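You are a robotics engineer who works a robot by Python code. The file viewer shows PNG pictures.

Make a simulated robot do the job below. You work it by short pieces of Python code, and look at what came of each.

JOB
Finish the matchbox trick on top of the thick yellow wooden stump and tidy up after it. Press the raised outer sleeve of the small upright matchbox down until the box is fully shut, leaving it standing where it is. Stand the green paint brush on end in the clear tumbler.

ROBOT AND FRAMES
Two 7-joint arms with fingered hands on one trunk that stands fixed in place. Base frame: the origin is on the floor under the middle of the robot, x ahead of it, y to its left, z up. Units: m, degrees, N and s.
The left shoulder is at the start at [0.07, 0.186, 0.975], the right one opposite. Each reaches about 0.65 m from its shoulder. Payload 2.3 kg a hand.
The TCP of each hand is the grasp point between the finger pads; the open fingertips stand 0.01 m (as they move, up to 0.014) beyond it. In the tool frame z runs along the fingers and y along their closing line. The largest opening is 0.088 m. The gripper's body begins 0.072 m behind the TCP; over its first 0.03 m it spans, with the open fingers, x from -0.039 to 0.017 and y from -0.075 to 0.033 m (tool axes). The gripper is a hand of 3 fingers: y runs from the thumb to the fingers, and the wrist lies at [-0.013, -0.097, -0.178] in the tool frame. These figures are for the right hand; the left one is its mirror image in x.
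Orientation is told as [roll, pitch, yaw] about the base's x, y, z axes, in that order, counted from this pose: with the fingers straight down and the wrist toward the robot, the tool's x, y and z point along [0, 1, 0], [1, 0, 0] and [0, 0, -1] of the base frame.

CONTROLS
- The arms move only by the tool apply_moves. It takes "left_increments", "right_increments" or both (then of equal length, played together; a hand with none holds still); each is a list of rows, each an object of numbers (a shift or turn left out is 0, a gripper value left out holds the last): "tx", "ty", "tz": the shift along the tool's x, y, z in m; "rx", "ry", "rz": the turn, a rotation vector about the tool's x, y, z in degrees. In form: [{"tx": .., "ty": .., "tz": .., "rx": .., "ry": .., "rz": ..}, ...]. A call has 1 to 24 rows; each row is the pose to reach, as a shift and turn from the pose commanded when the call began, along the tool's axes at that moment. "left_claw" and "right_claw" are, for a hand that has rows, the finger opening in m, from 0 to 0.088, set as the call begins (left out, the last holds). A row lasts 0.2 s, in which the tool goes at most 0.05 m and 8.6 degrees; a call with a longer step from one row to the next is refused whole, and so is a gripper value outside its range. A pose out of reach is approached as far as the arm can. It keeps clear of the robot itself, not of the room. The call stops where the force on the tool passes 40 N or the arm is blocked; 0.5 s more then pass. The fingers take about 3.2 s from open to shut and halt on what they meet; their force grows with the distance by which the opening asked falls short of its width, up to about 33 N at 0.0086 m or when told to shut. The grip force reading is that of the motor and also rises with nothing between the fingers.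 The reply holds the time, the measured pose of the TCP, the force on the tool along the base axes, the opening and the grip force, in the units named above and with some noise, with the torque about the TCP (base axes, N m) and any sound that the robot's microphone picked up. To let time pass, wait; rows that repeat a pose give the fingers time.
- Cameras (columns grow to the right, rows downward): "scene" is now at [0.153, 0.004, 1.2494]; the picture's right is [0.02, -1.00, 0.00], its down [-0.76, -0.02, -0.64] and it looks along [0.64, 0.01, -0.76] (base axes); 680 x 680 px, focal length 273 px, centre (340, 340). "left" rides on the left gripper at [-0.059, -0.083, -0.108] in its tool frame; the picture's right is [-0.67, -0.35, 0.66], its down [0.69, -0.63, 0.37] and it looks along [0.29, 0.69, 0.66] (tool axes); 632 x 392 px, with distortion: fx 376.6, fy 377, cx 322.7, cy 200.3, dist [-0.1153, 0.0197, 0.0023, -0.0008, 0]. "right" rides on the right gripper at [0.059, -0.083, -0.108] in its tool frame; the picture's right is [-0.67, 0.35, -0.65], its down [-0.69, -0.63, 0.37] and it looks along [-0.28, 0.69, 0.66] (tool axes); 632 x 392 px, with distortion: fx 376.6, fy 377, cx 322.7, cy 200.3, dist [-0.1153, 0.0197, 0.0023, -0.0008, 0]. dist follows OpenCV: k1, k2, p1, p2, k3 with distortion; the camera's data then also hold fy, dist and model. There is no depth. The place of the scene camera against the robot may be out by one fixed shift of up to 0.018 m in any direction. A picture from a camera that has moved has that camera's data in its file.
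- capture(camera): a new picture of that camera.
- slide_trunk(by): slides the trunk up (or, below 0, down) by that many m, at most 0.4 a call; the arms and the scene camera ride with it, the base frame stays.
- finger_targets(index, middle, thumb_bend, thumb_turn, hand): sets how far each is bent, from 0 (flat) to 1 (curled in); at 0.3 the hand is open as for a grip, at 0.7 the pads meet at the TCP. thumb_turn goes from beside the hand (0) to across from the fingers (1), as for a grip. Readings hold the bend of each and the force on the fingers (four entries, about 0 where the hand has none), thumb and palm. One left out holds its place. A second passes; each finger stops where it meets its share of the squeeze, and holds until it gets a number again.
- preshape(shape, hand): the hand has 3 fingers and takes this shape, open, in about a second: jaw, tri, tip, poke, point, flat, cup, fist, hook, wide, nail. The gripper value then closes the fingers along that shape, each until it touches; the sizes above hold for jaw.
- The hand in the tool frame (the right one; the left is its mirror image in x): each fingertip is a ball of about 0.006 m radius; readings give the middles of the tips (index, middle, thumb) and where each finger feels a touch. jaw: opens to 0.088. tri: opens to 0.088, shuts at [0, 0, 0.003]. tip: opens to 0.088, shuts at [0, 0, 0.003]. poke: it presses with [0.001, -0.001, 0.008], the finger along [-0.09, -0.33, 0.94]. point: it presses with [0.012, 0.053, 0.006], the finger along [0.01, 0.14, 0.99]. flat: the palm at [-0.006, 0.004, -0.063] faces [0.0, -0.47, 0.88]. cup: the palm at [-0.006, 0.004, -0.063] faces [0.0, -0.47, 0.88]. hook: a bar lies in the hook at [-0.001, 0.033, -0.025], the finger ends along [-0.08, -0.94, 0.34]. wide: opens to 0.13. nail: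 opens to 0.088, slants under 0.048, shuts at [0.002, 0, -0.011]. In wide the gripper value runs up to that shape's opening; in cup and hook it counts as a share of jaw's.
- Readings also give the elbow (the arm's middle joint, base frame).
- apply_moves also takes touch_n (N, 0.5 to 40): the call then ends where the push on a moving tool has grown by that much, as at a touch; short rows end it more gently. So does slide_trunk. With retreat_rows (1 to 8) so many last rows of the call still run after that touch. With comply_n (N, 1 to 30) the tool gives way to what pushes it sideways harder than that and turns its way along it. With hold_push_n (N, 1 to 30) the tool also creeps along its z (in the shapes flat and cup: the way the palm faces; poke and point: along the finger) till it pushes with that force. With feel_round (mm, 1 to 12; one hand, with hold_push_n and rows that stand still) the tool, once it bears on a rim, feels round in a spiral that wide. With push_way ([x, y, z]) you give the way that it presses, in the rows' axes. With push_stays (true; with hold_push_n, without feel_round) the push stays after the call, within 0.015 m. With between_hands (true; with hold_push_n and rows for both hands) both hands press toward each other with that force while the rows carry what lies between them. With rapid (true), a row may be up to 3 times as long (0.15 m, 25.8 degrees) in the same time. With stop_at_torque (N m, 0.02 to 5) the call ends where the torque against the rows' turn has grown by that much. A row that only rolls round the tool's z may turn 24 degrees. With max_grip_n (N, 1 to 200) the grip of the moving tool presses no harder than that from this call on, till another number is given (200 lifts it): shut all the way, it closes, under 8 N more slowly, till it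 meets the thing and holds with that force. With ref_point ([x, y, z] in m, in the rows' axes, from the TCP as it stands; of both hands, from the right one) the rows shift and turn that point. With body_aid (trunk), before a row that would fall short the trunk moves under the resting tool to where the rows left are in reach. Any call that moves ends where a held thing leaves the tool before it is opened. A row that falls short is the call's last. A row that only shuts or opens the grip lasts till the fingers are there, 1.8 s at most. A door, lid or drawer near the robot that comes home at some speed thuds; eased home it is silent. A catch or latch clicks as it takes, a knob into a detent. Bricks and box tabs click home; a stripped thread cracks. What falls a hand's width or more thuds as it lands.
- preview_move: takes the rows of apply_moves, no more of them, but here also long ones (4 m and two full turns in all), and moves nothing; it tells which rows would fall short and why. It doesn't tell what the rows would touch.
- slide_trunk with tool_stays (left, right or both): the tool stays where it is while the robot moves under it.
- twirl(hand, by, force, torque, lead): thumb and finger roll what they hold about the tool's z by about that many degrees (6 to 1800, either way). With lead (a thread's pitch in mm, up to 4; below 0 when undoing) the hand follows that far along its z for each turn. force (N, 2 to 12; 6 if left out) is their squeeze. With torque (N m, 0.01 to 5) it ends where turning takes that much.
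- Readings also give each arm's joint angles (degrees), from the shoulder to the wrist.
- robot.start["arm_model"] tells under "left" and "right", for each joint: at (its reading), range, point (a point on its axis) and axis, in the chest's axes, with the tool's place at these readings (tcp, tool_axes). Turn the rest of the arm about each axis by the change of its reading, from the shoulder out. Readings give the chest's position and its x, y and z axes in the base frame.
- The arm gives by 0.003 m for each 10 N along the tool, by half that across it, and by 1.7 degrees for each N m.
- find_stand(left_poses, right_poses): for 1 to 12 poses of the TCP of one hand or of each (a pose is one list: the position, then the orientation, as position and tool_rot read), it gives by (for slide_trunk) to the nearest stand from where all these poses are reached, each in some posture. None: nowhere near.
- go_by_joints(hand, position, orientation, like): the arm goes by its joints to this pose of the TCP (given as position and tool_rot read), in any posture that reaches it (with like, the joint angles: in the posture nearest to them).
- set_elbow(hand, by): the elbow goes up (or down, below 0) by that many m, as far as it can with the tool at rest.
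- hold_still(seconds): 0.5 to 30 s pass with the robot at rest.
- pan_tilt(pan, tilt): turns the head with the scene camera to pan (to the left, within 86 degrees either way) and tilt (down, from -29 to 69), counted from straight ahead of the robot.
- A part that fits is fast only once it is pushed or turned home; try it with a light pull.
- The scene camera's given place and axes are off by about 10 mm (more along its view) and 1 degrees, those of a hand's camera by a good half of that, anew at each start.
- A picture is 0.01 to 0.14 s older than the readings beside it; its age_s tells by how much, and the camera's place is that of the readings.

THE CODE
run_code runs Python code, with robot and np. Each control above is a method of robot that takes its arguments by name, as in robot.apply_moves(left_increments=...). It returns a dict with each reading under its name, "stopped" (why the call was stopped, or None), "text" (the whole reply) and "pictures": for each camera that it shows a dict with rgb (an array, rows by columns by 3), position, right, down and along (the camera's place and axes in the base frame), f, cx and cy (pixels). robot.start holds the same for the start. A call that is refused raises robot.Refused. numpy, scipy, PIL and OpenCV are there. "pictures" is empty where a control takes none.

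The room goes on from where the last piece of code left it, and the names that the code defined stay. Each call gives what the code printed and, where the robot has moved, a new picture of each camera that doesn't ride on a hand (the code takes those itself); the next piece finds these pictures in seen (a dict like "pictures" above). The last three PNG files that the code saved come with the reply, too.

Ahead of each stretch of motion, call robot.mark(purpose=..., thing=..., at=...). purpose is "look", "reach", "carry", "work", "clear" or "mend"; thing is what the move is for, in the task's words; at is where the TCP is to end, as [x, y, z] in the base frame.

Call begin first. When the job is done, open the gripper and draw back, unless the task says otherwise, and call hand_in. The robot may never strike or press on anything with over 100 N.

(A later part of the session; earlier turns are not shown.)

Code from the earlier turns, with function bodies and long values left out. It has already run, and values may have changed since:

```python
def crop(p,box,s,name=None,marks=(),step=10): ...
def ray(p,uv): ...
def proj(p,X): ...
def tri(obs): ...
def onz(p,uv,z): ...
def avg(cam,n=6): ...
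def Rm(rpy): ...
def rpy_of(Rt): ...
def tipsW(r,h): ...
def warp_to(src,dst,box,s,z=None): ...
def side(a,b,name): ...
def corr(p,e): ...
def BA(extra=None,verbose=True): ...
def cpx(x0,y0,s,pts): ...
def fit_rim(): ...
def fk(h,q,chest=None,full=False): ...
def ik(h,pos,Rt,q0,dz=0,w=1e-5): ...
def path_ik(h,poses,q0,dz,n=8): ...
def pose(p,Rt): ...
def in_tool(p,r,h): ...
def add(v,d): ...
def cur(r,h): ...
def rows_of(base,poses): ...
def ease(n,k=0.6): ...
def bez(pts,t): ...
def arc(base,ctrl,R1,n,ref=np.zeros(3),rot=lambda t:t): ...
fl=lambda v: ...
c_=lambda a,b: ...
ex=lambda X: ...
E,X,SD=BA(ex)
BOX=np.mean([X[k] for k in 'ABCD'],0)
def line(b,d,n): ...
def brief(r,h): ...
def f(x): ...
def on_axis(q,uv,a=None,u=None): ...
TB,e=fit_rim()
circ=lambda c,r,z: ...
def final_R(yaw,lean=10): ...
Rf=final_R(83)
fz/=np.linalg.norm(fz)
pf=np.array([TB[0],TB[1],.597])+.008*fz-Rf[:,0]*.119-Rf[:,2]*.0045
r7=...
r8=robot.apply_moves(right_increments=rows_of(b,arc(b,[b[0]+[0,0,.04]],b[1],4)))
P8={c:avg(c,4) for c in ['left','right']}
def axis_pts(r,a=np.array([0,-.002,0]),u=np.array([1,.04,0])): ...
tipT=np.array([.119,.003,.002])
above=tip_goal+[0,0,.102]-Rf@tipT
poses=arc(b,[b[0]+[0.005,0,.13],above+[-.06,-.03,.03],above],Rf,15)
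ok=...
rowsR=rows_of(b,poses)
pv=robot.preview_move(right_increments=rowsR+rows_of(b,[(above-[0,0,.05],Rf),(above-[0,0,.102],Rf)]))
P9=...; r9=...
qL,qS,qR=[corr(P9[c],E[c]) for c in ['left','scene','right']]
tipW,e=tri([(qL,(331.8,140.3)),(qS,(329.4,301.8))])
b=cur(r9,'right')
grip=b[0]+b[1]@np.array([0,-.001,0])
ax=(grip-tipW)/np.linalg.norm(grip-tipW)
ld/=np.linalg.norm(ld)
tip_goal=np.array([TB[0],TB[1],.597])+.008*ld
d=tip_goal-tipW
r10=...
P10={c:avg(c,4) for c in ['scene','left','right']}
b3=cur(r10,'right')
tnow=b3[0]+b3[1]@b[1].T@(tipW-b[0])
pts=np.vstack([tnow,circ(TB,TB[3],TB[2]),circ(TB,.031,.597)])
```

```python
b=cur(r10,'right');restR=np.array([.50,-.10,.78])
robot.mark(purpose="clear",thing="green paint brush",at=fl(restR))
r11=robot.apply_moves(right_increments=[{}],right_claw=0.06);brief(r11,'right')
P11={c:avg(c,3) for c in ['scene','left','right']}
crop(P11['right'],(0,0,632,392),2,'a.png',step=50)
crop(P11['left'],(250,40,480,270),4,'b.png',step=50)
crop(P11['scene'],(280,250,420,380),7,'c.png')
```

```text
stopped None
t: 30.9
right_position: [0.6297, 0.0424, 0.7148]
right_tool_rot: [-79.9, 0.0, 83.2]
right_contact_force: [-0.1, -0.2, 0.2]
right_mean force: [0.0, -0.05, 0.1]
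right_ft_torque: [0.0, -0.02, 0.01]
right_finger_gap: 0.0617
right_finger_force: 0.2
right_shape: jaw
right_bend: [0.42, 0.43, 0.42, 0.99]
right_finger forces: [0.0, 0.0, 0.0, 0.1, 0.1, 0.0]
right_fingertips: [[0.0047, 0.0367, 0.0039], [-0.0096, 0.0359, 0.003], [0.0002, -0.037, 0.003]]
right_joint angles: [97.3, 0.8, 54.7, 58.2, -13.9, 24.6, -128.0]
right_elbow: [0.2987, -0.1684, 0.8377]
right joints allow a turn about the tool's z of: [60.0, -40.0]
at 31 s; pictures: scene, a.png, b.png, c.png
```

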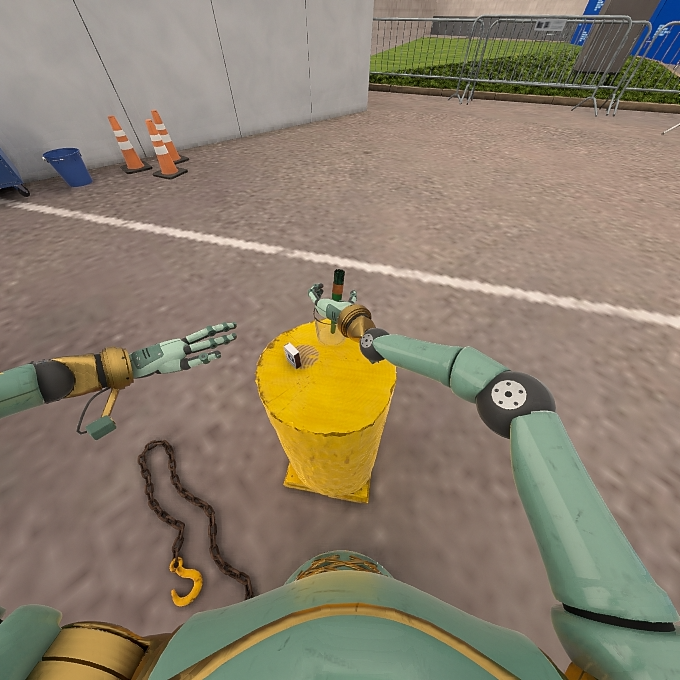

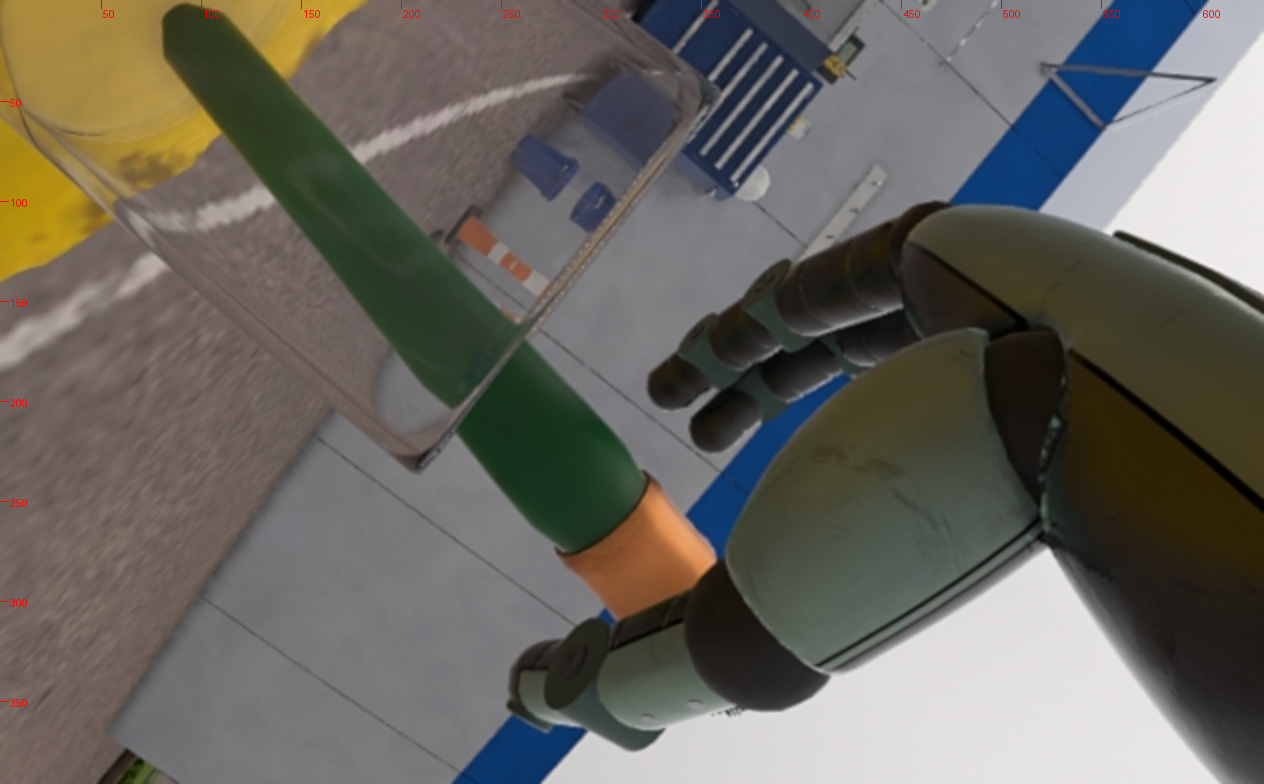

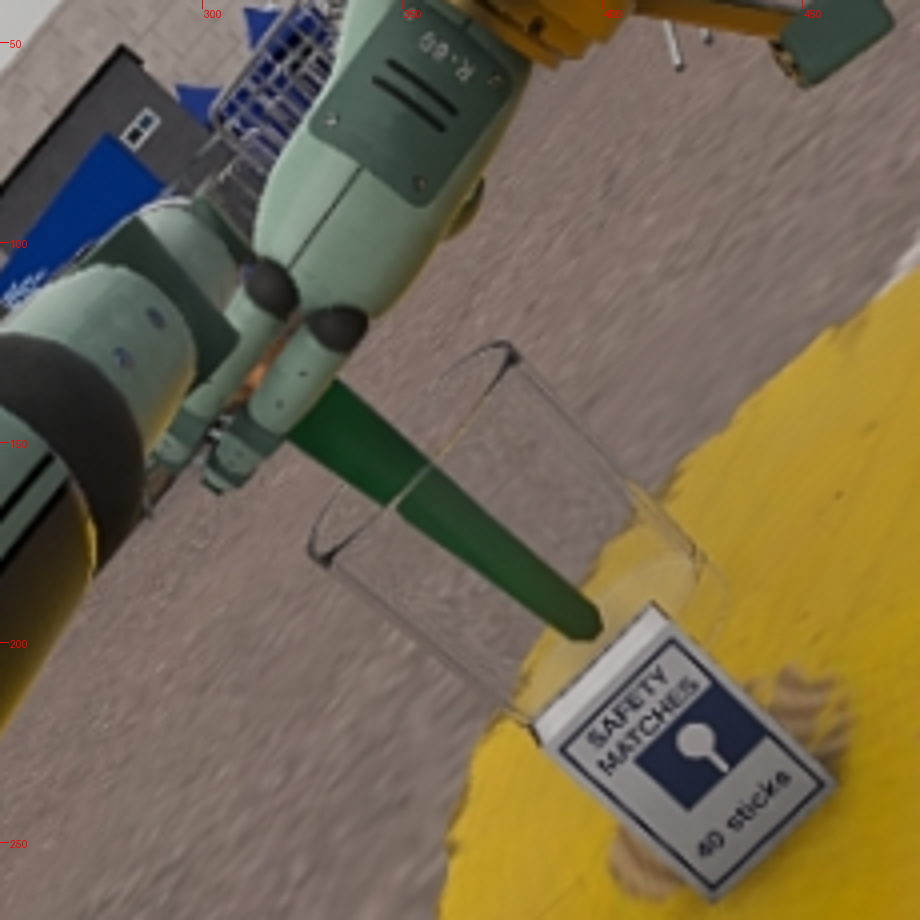

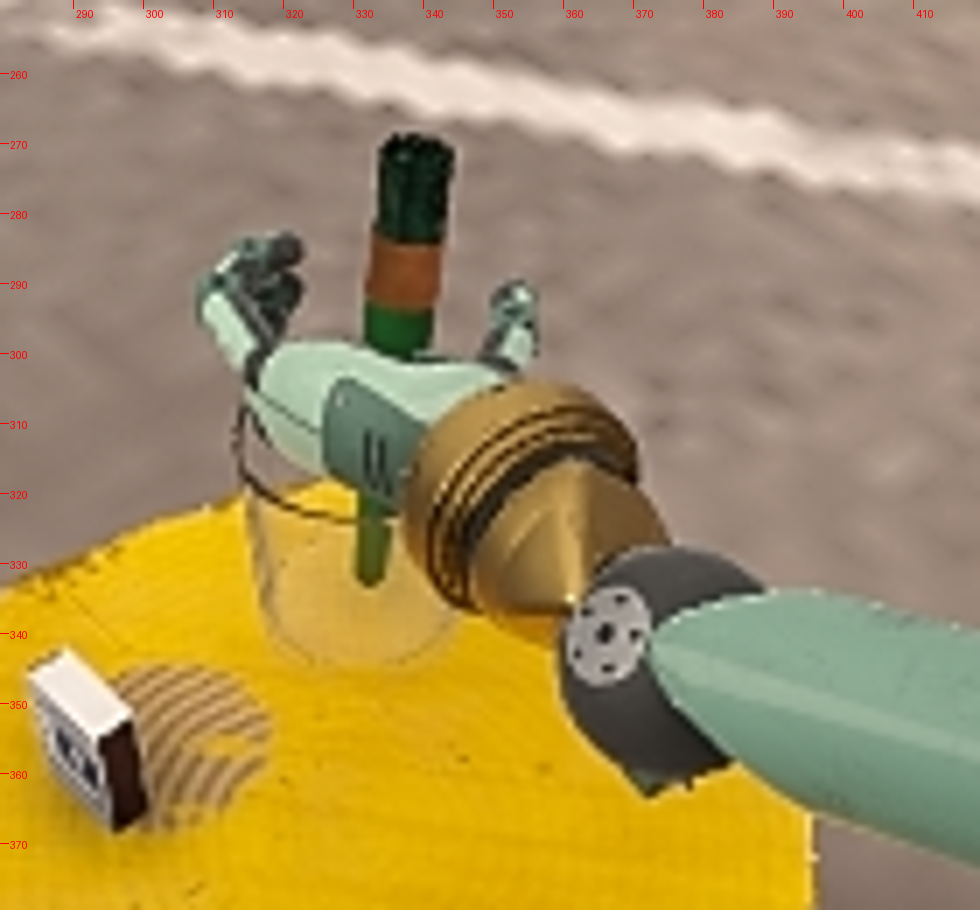

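```python
b=cur(r11,'right');z=b[1][:,2]
restR=np.array([.49,-.07,.775])
poses=arc(b,[b[0]-z*.08,b[0]-z*.125+[0,-.02,.02],restR],b[1],9)
for p,Rt in poses: print(b[1].T@(p-b[0]))
rowsR=rows_of(b,poses)
pv=robot.preview_move(right_increments=rowsR);print(pv['text'])
if 'every row is in reach' in pv['text']:
    robot.mark(purpose="clear",thing="green paint brush",at=fl(restR))
    r12=robot.apply_moves(right_increments=rowsR,right_claw=0.088);brief(r12,'right')
    P12={c:avg(c,4) for c in ['scene','left','right']}
    crop(P12['right'],(0,0,632,392),2,'a.png',step=50)
    crop(P12['left'],(250,50,480,280),4,'b.png',step=50)
    crop(P12['scene'],(250,250,410,440),6,'c.png')
```

```text
[-0.0002 -0.0003 -0.0152]
[-0.0015 -0.0019 -0.0367]
[-0.0045 -0.0066 -0.0608]
[-0.0092 -0.0163 -0.0838]
[-0.0154 -0.0323 -0.1032]
[-0.0222 -0.0548 -0.1177]
[-0.0287 -0.0816 -0.1271]
[-0.0339 -0.1081 -0.132 ]
[-0.0373 -0.1282 -0.134 ]
every row is in reach
right fingertips at the last pose, as now bent (base frame): [[0.498, -0.035, 0.77], [0.499, -0.035, 0.784], [0.489, -0.107, 0.775]]
stopped None
t: 33.8
right_position: [0.4913, -0.0696, 0.7768]
right_tool_rot: [-79.9, 0.0, 83.2]
right_contact_force: [0.0, 0.0, -0.7]
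right_ft_torque: [0.02, 0.02, 0.02]
right_finger_gap: 0.082
right_finger_force: 0.0
right_shape: jaw
right_bend: [0.31, 0.3, 0.34, 0.98]
right_finger forces: [0.0, 0.0, 0.0, 0.1, 0.1, 0.0]
right_fingertips: [[0.0047, 0.0476, 0.003], [-0.0091, 0.0497, 0.0034], [0.0007, -0.0506, 0.0005]]
right_joint angles: [127.8, 37.6, 44.3, 126.9, -8.1, 46.5, -136.2]
right_elbow: [0.2318, -0.315, 0.9265]
right joints allow a turn about the tool's z of: [200.0, -70.0]
at 34 s; pictures: scene, a.png, b.png, c.png
```

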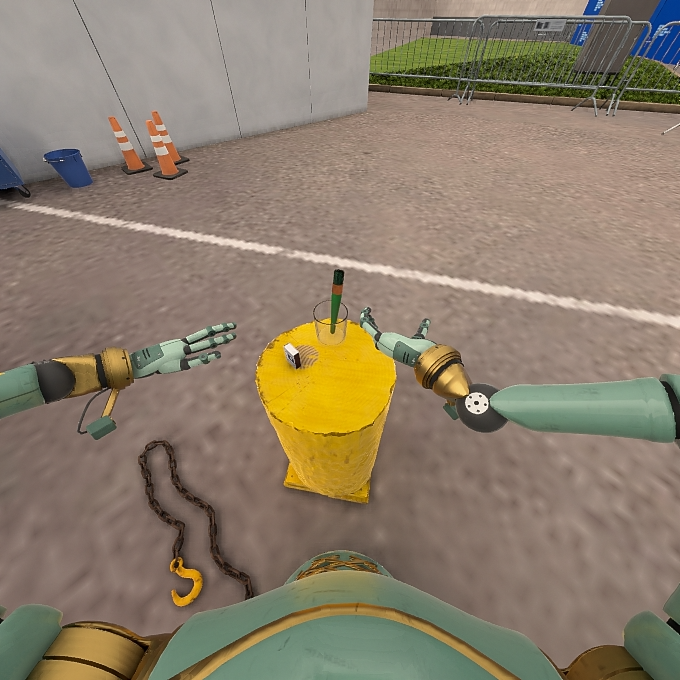

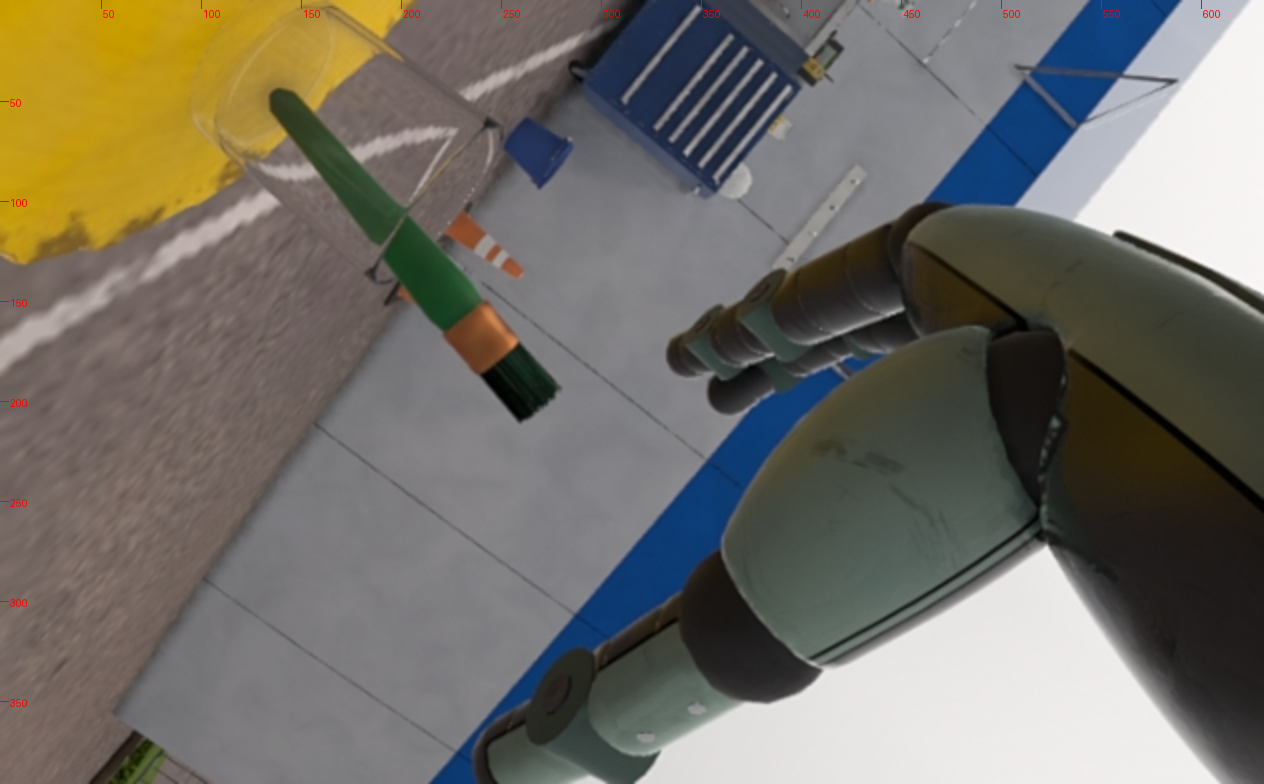

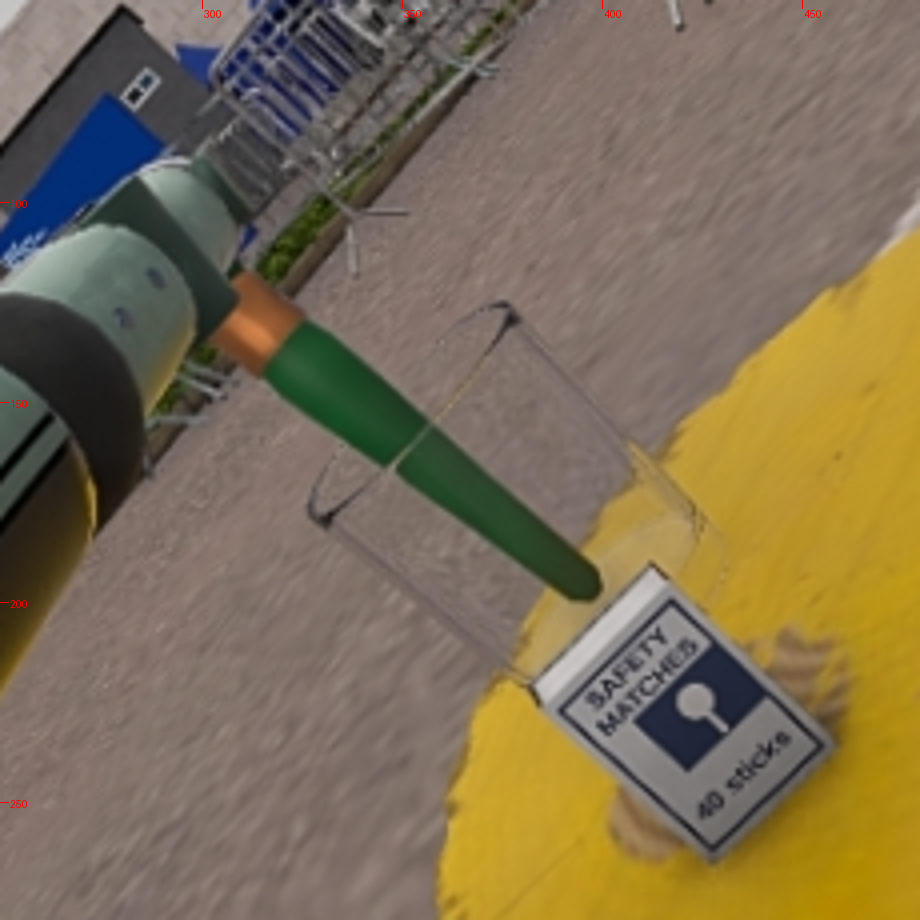

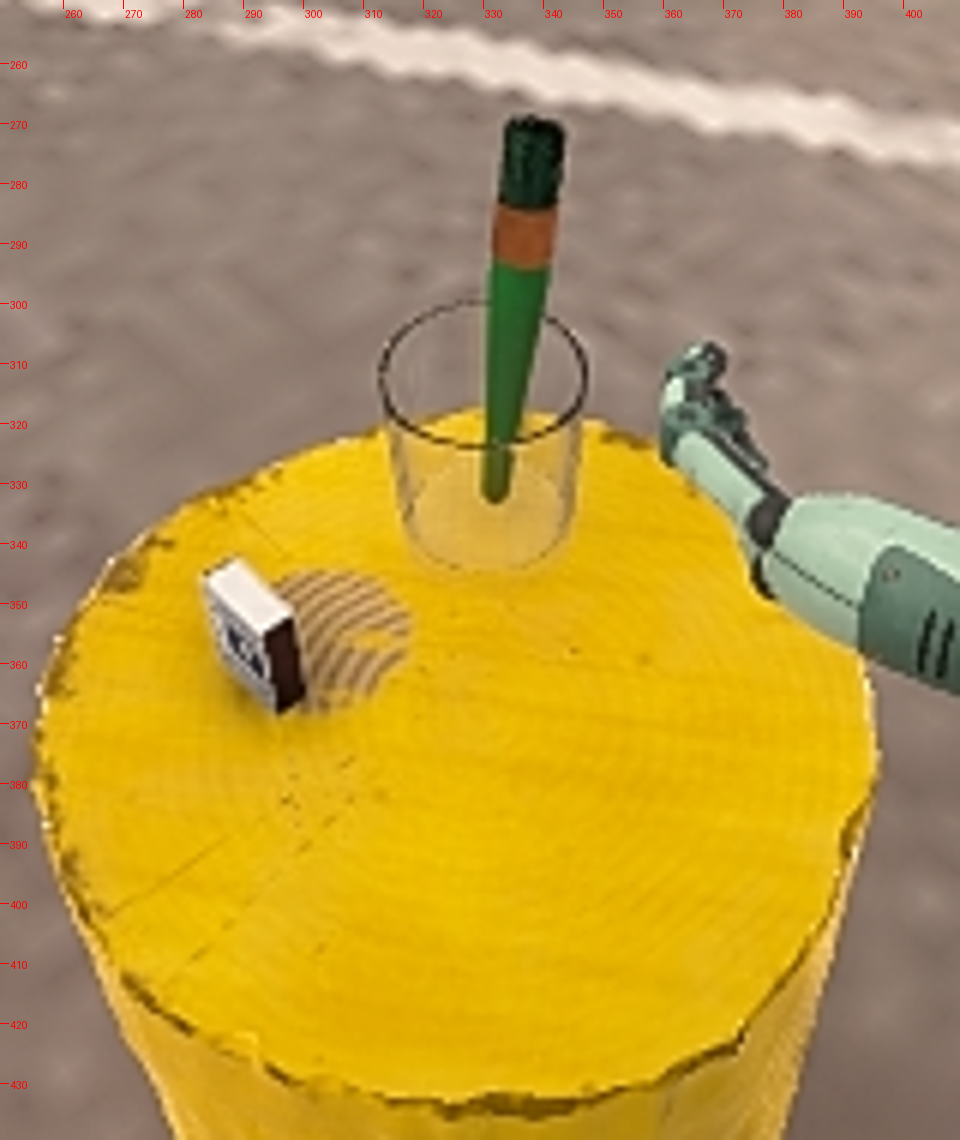

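Request:
hand_in()

```text
Handed in.
```

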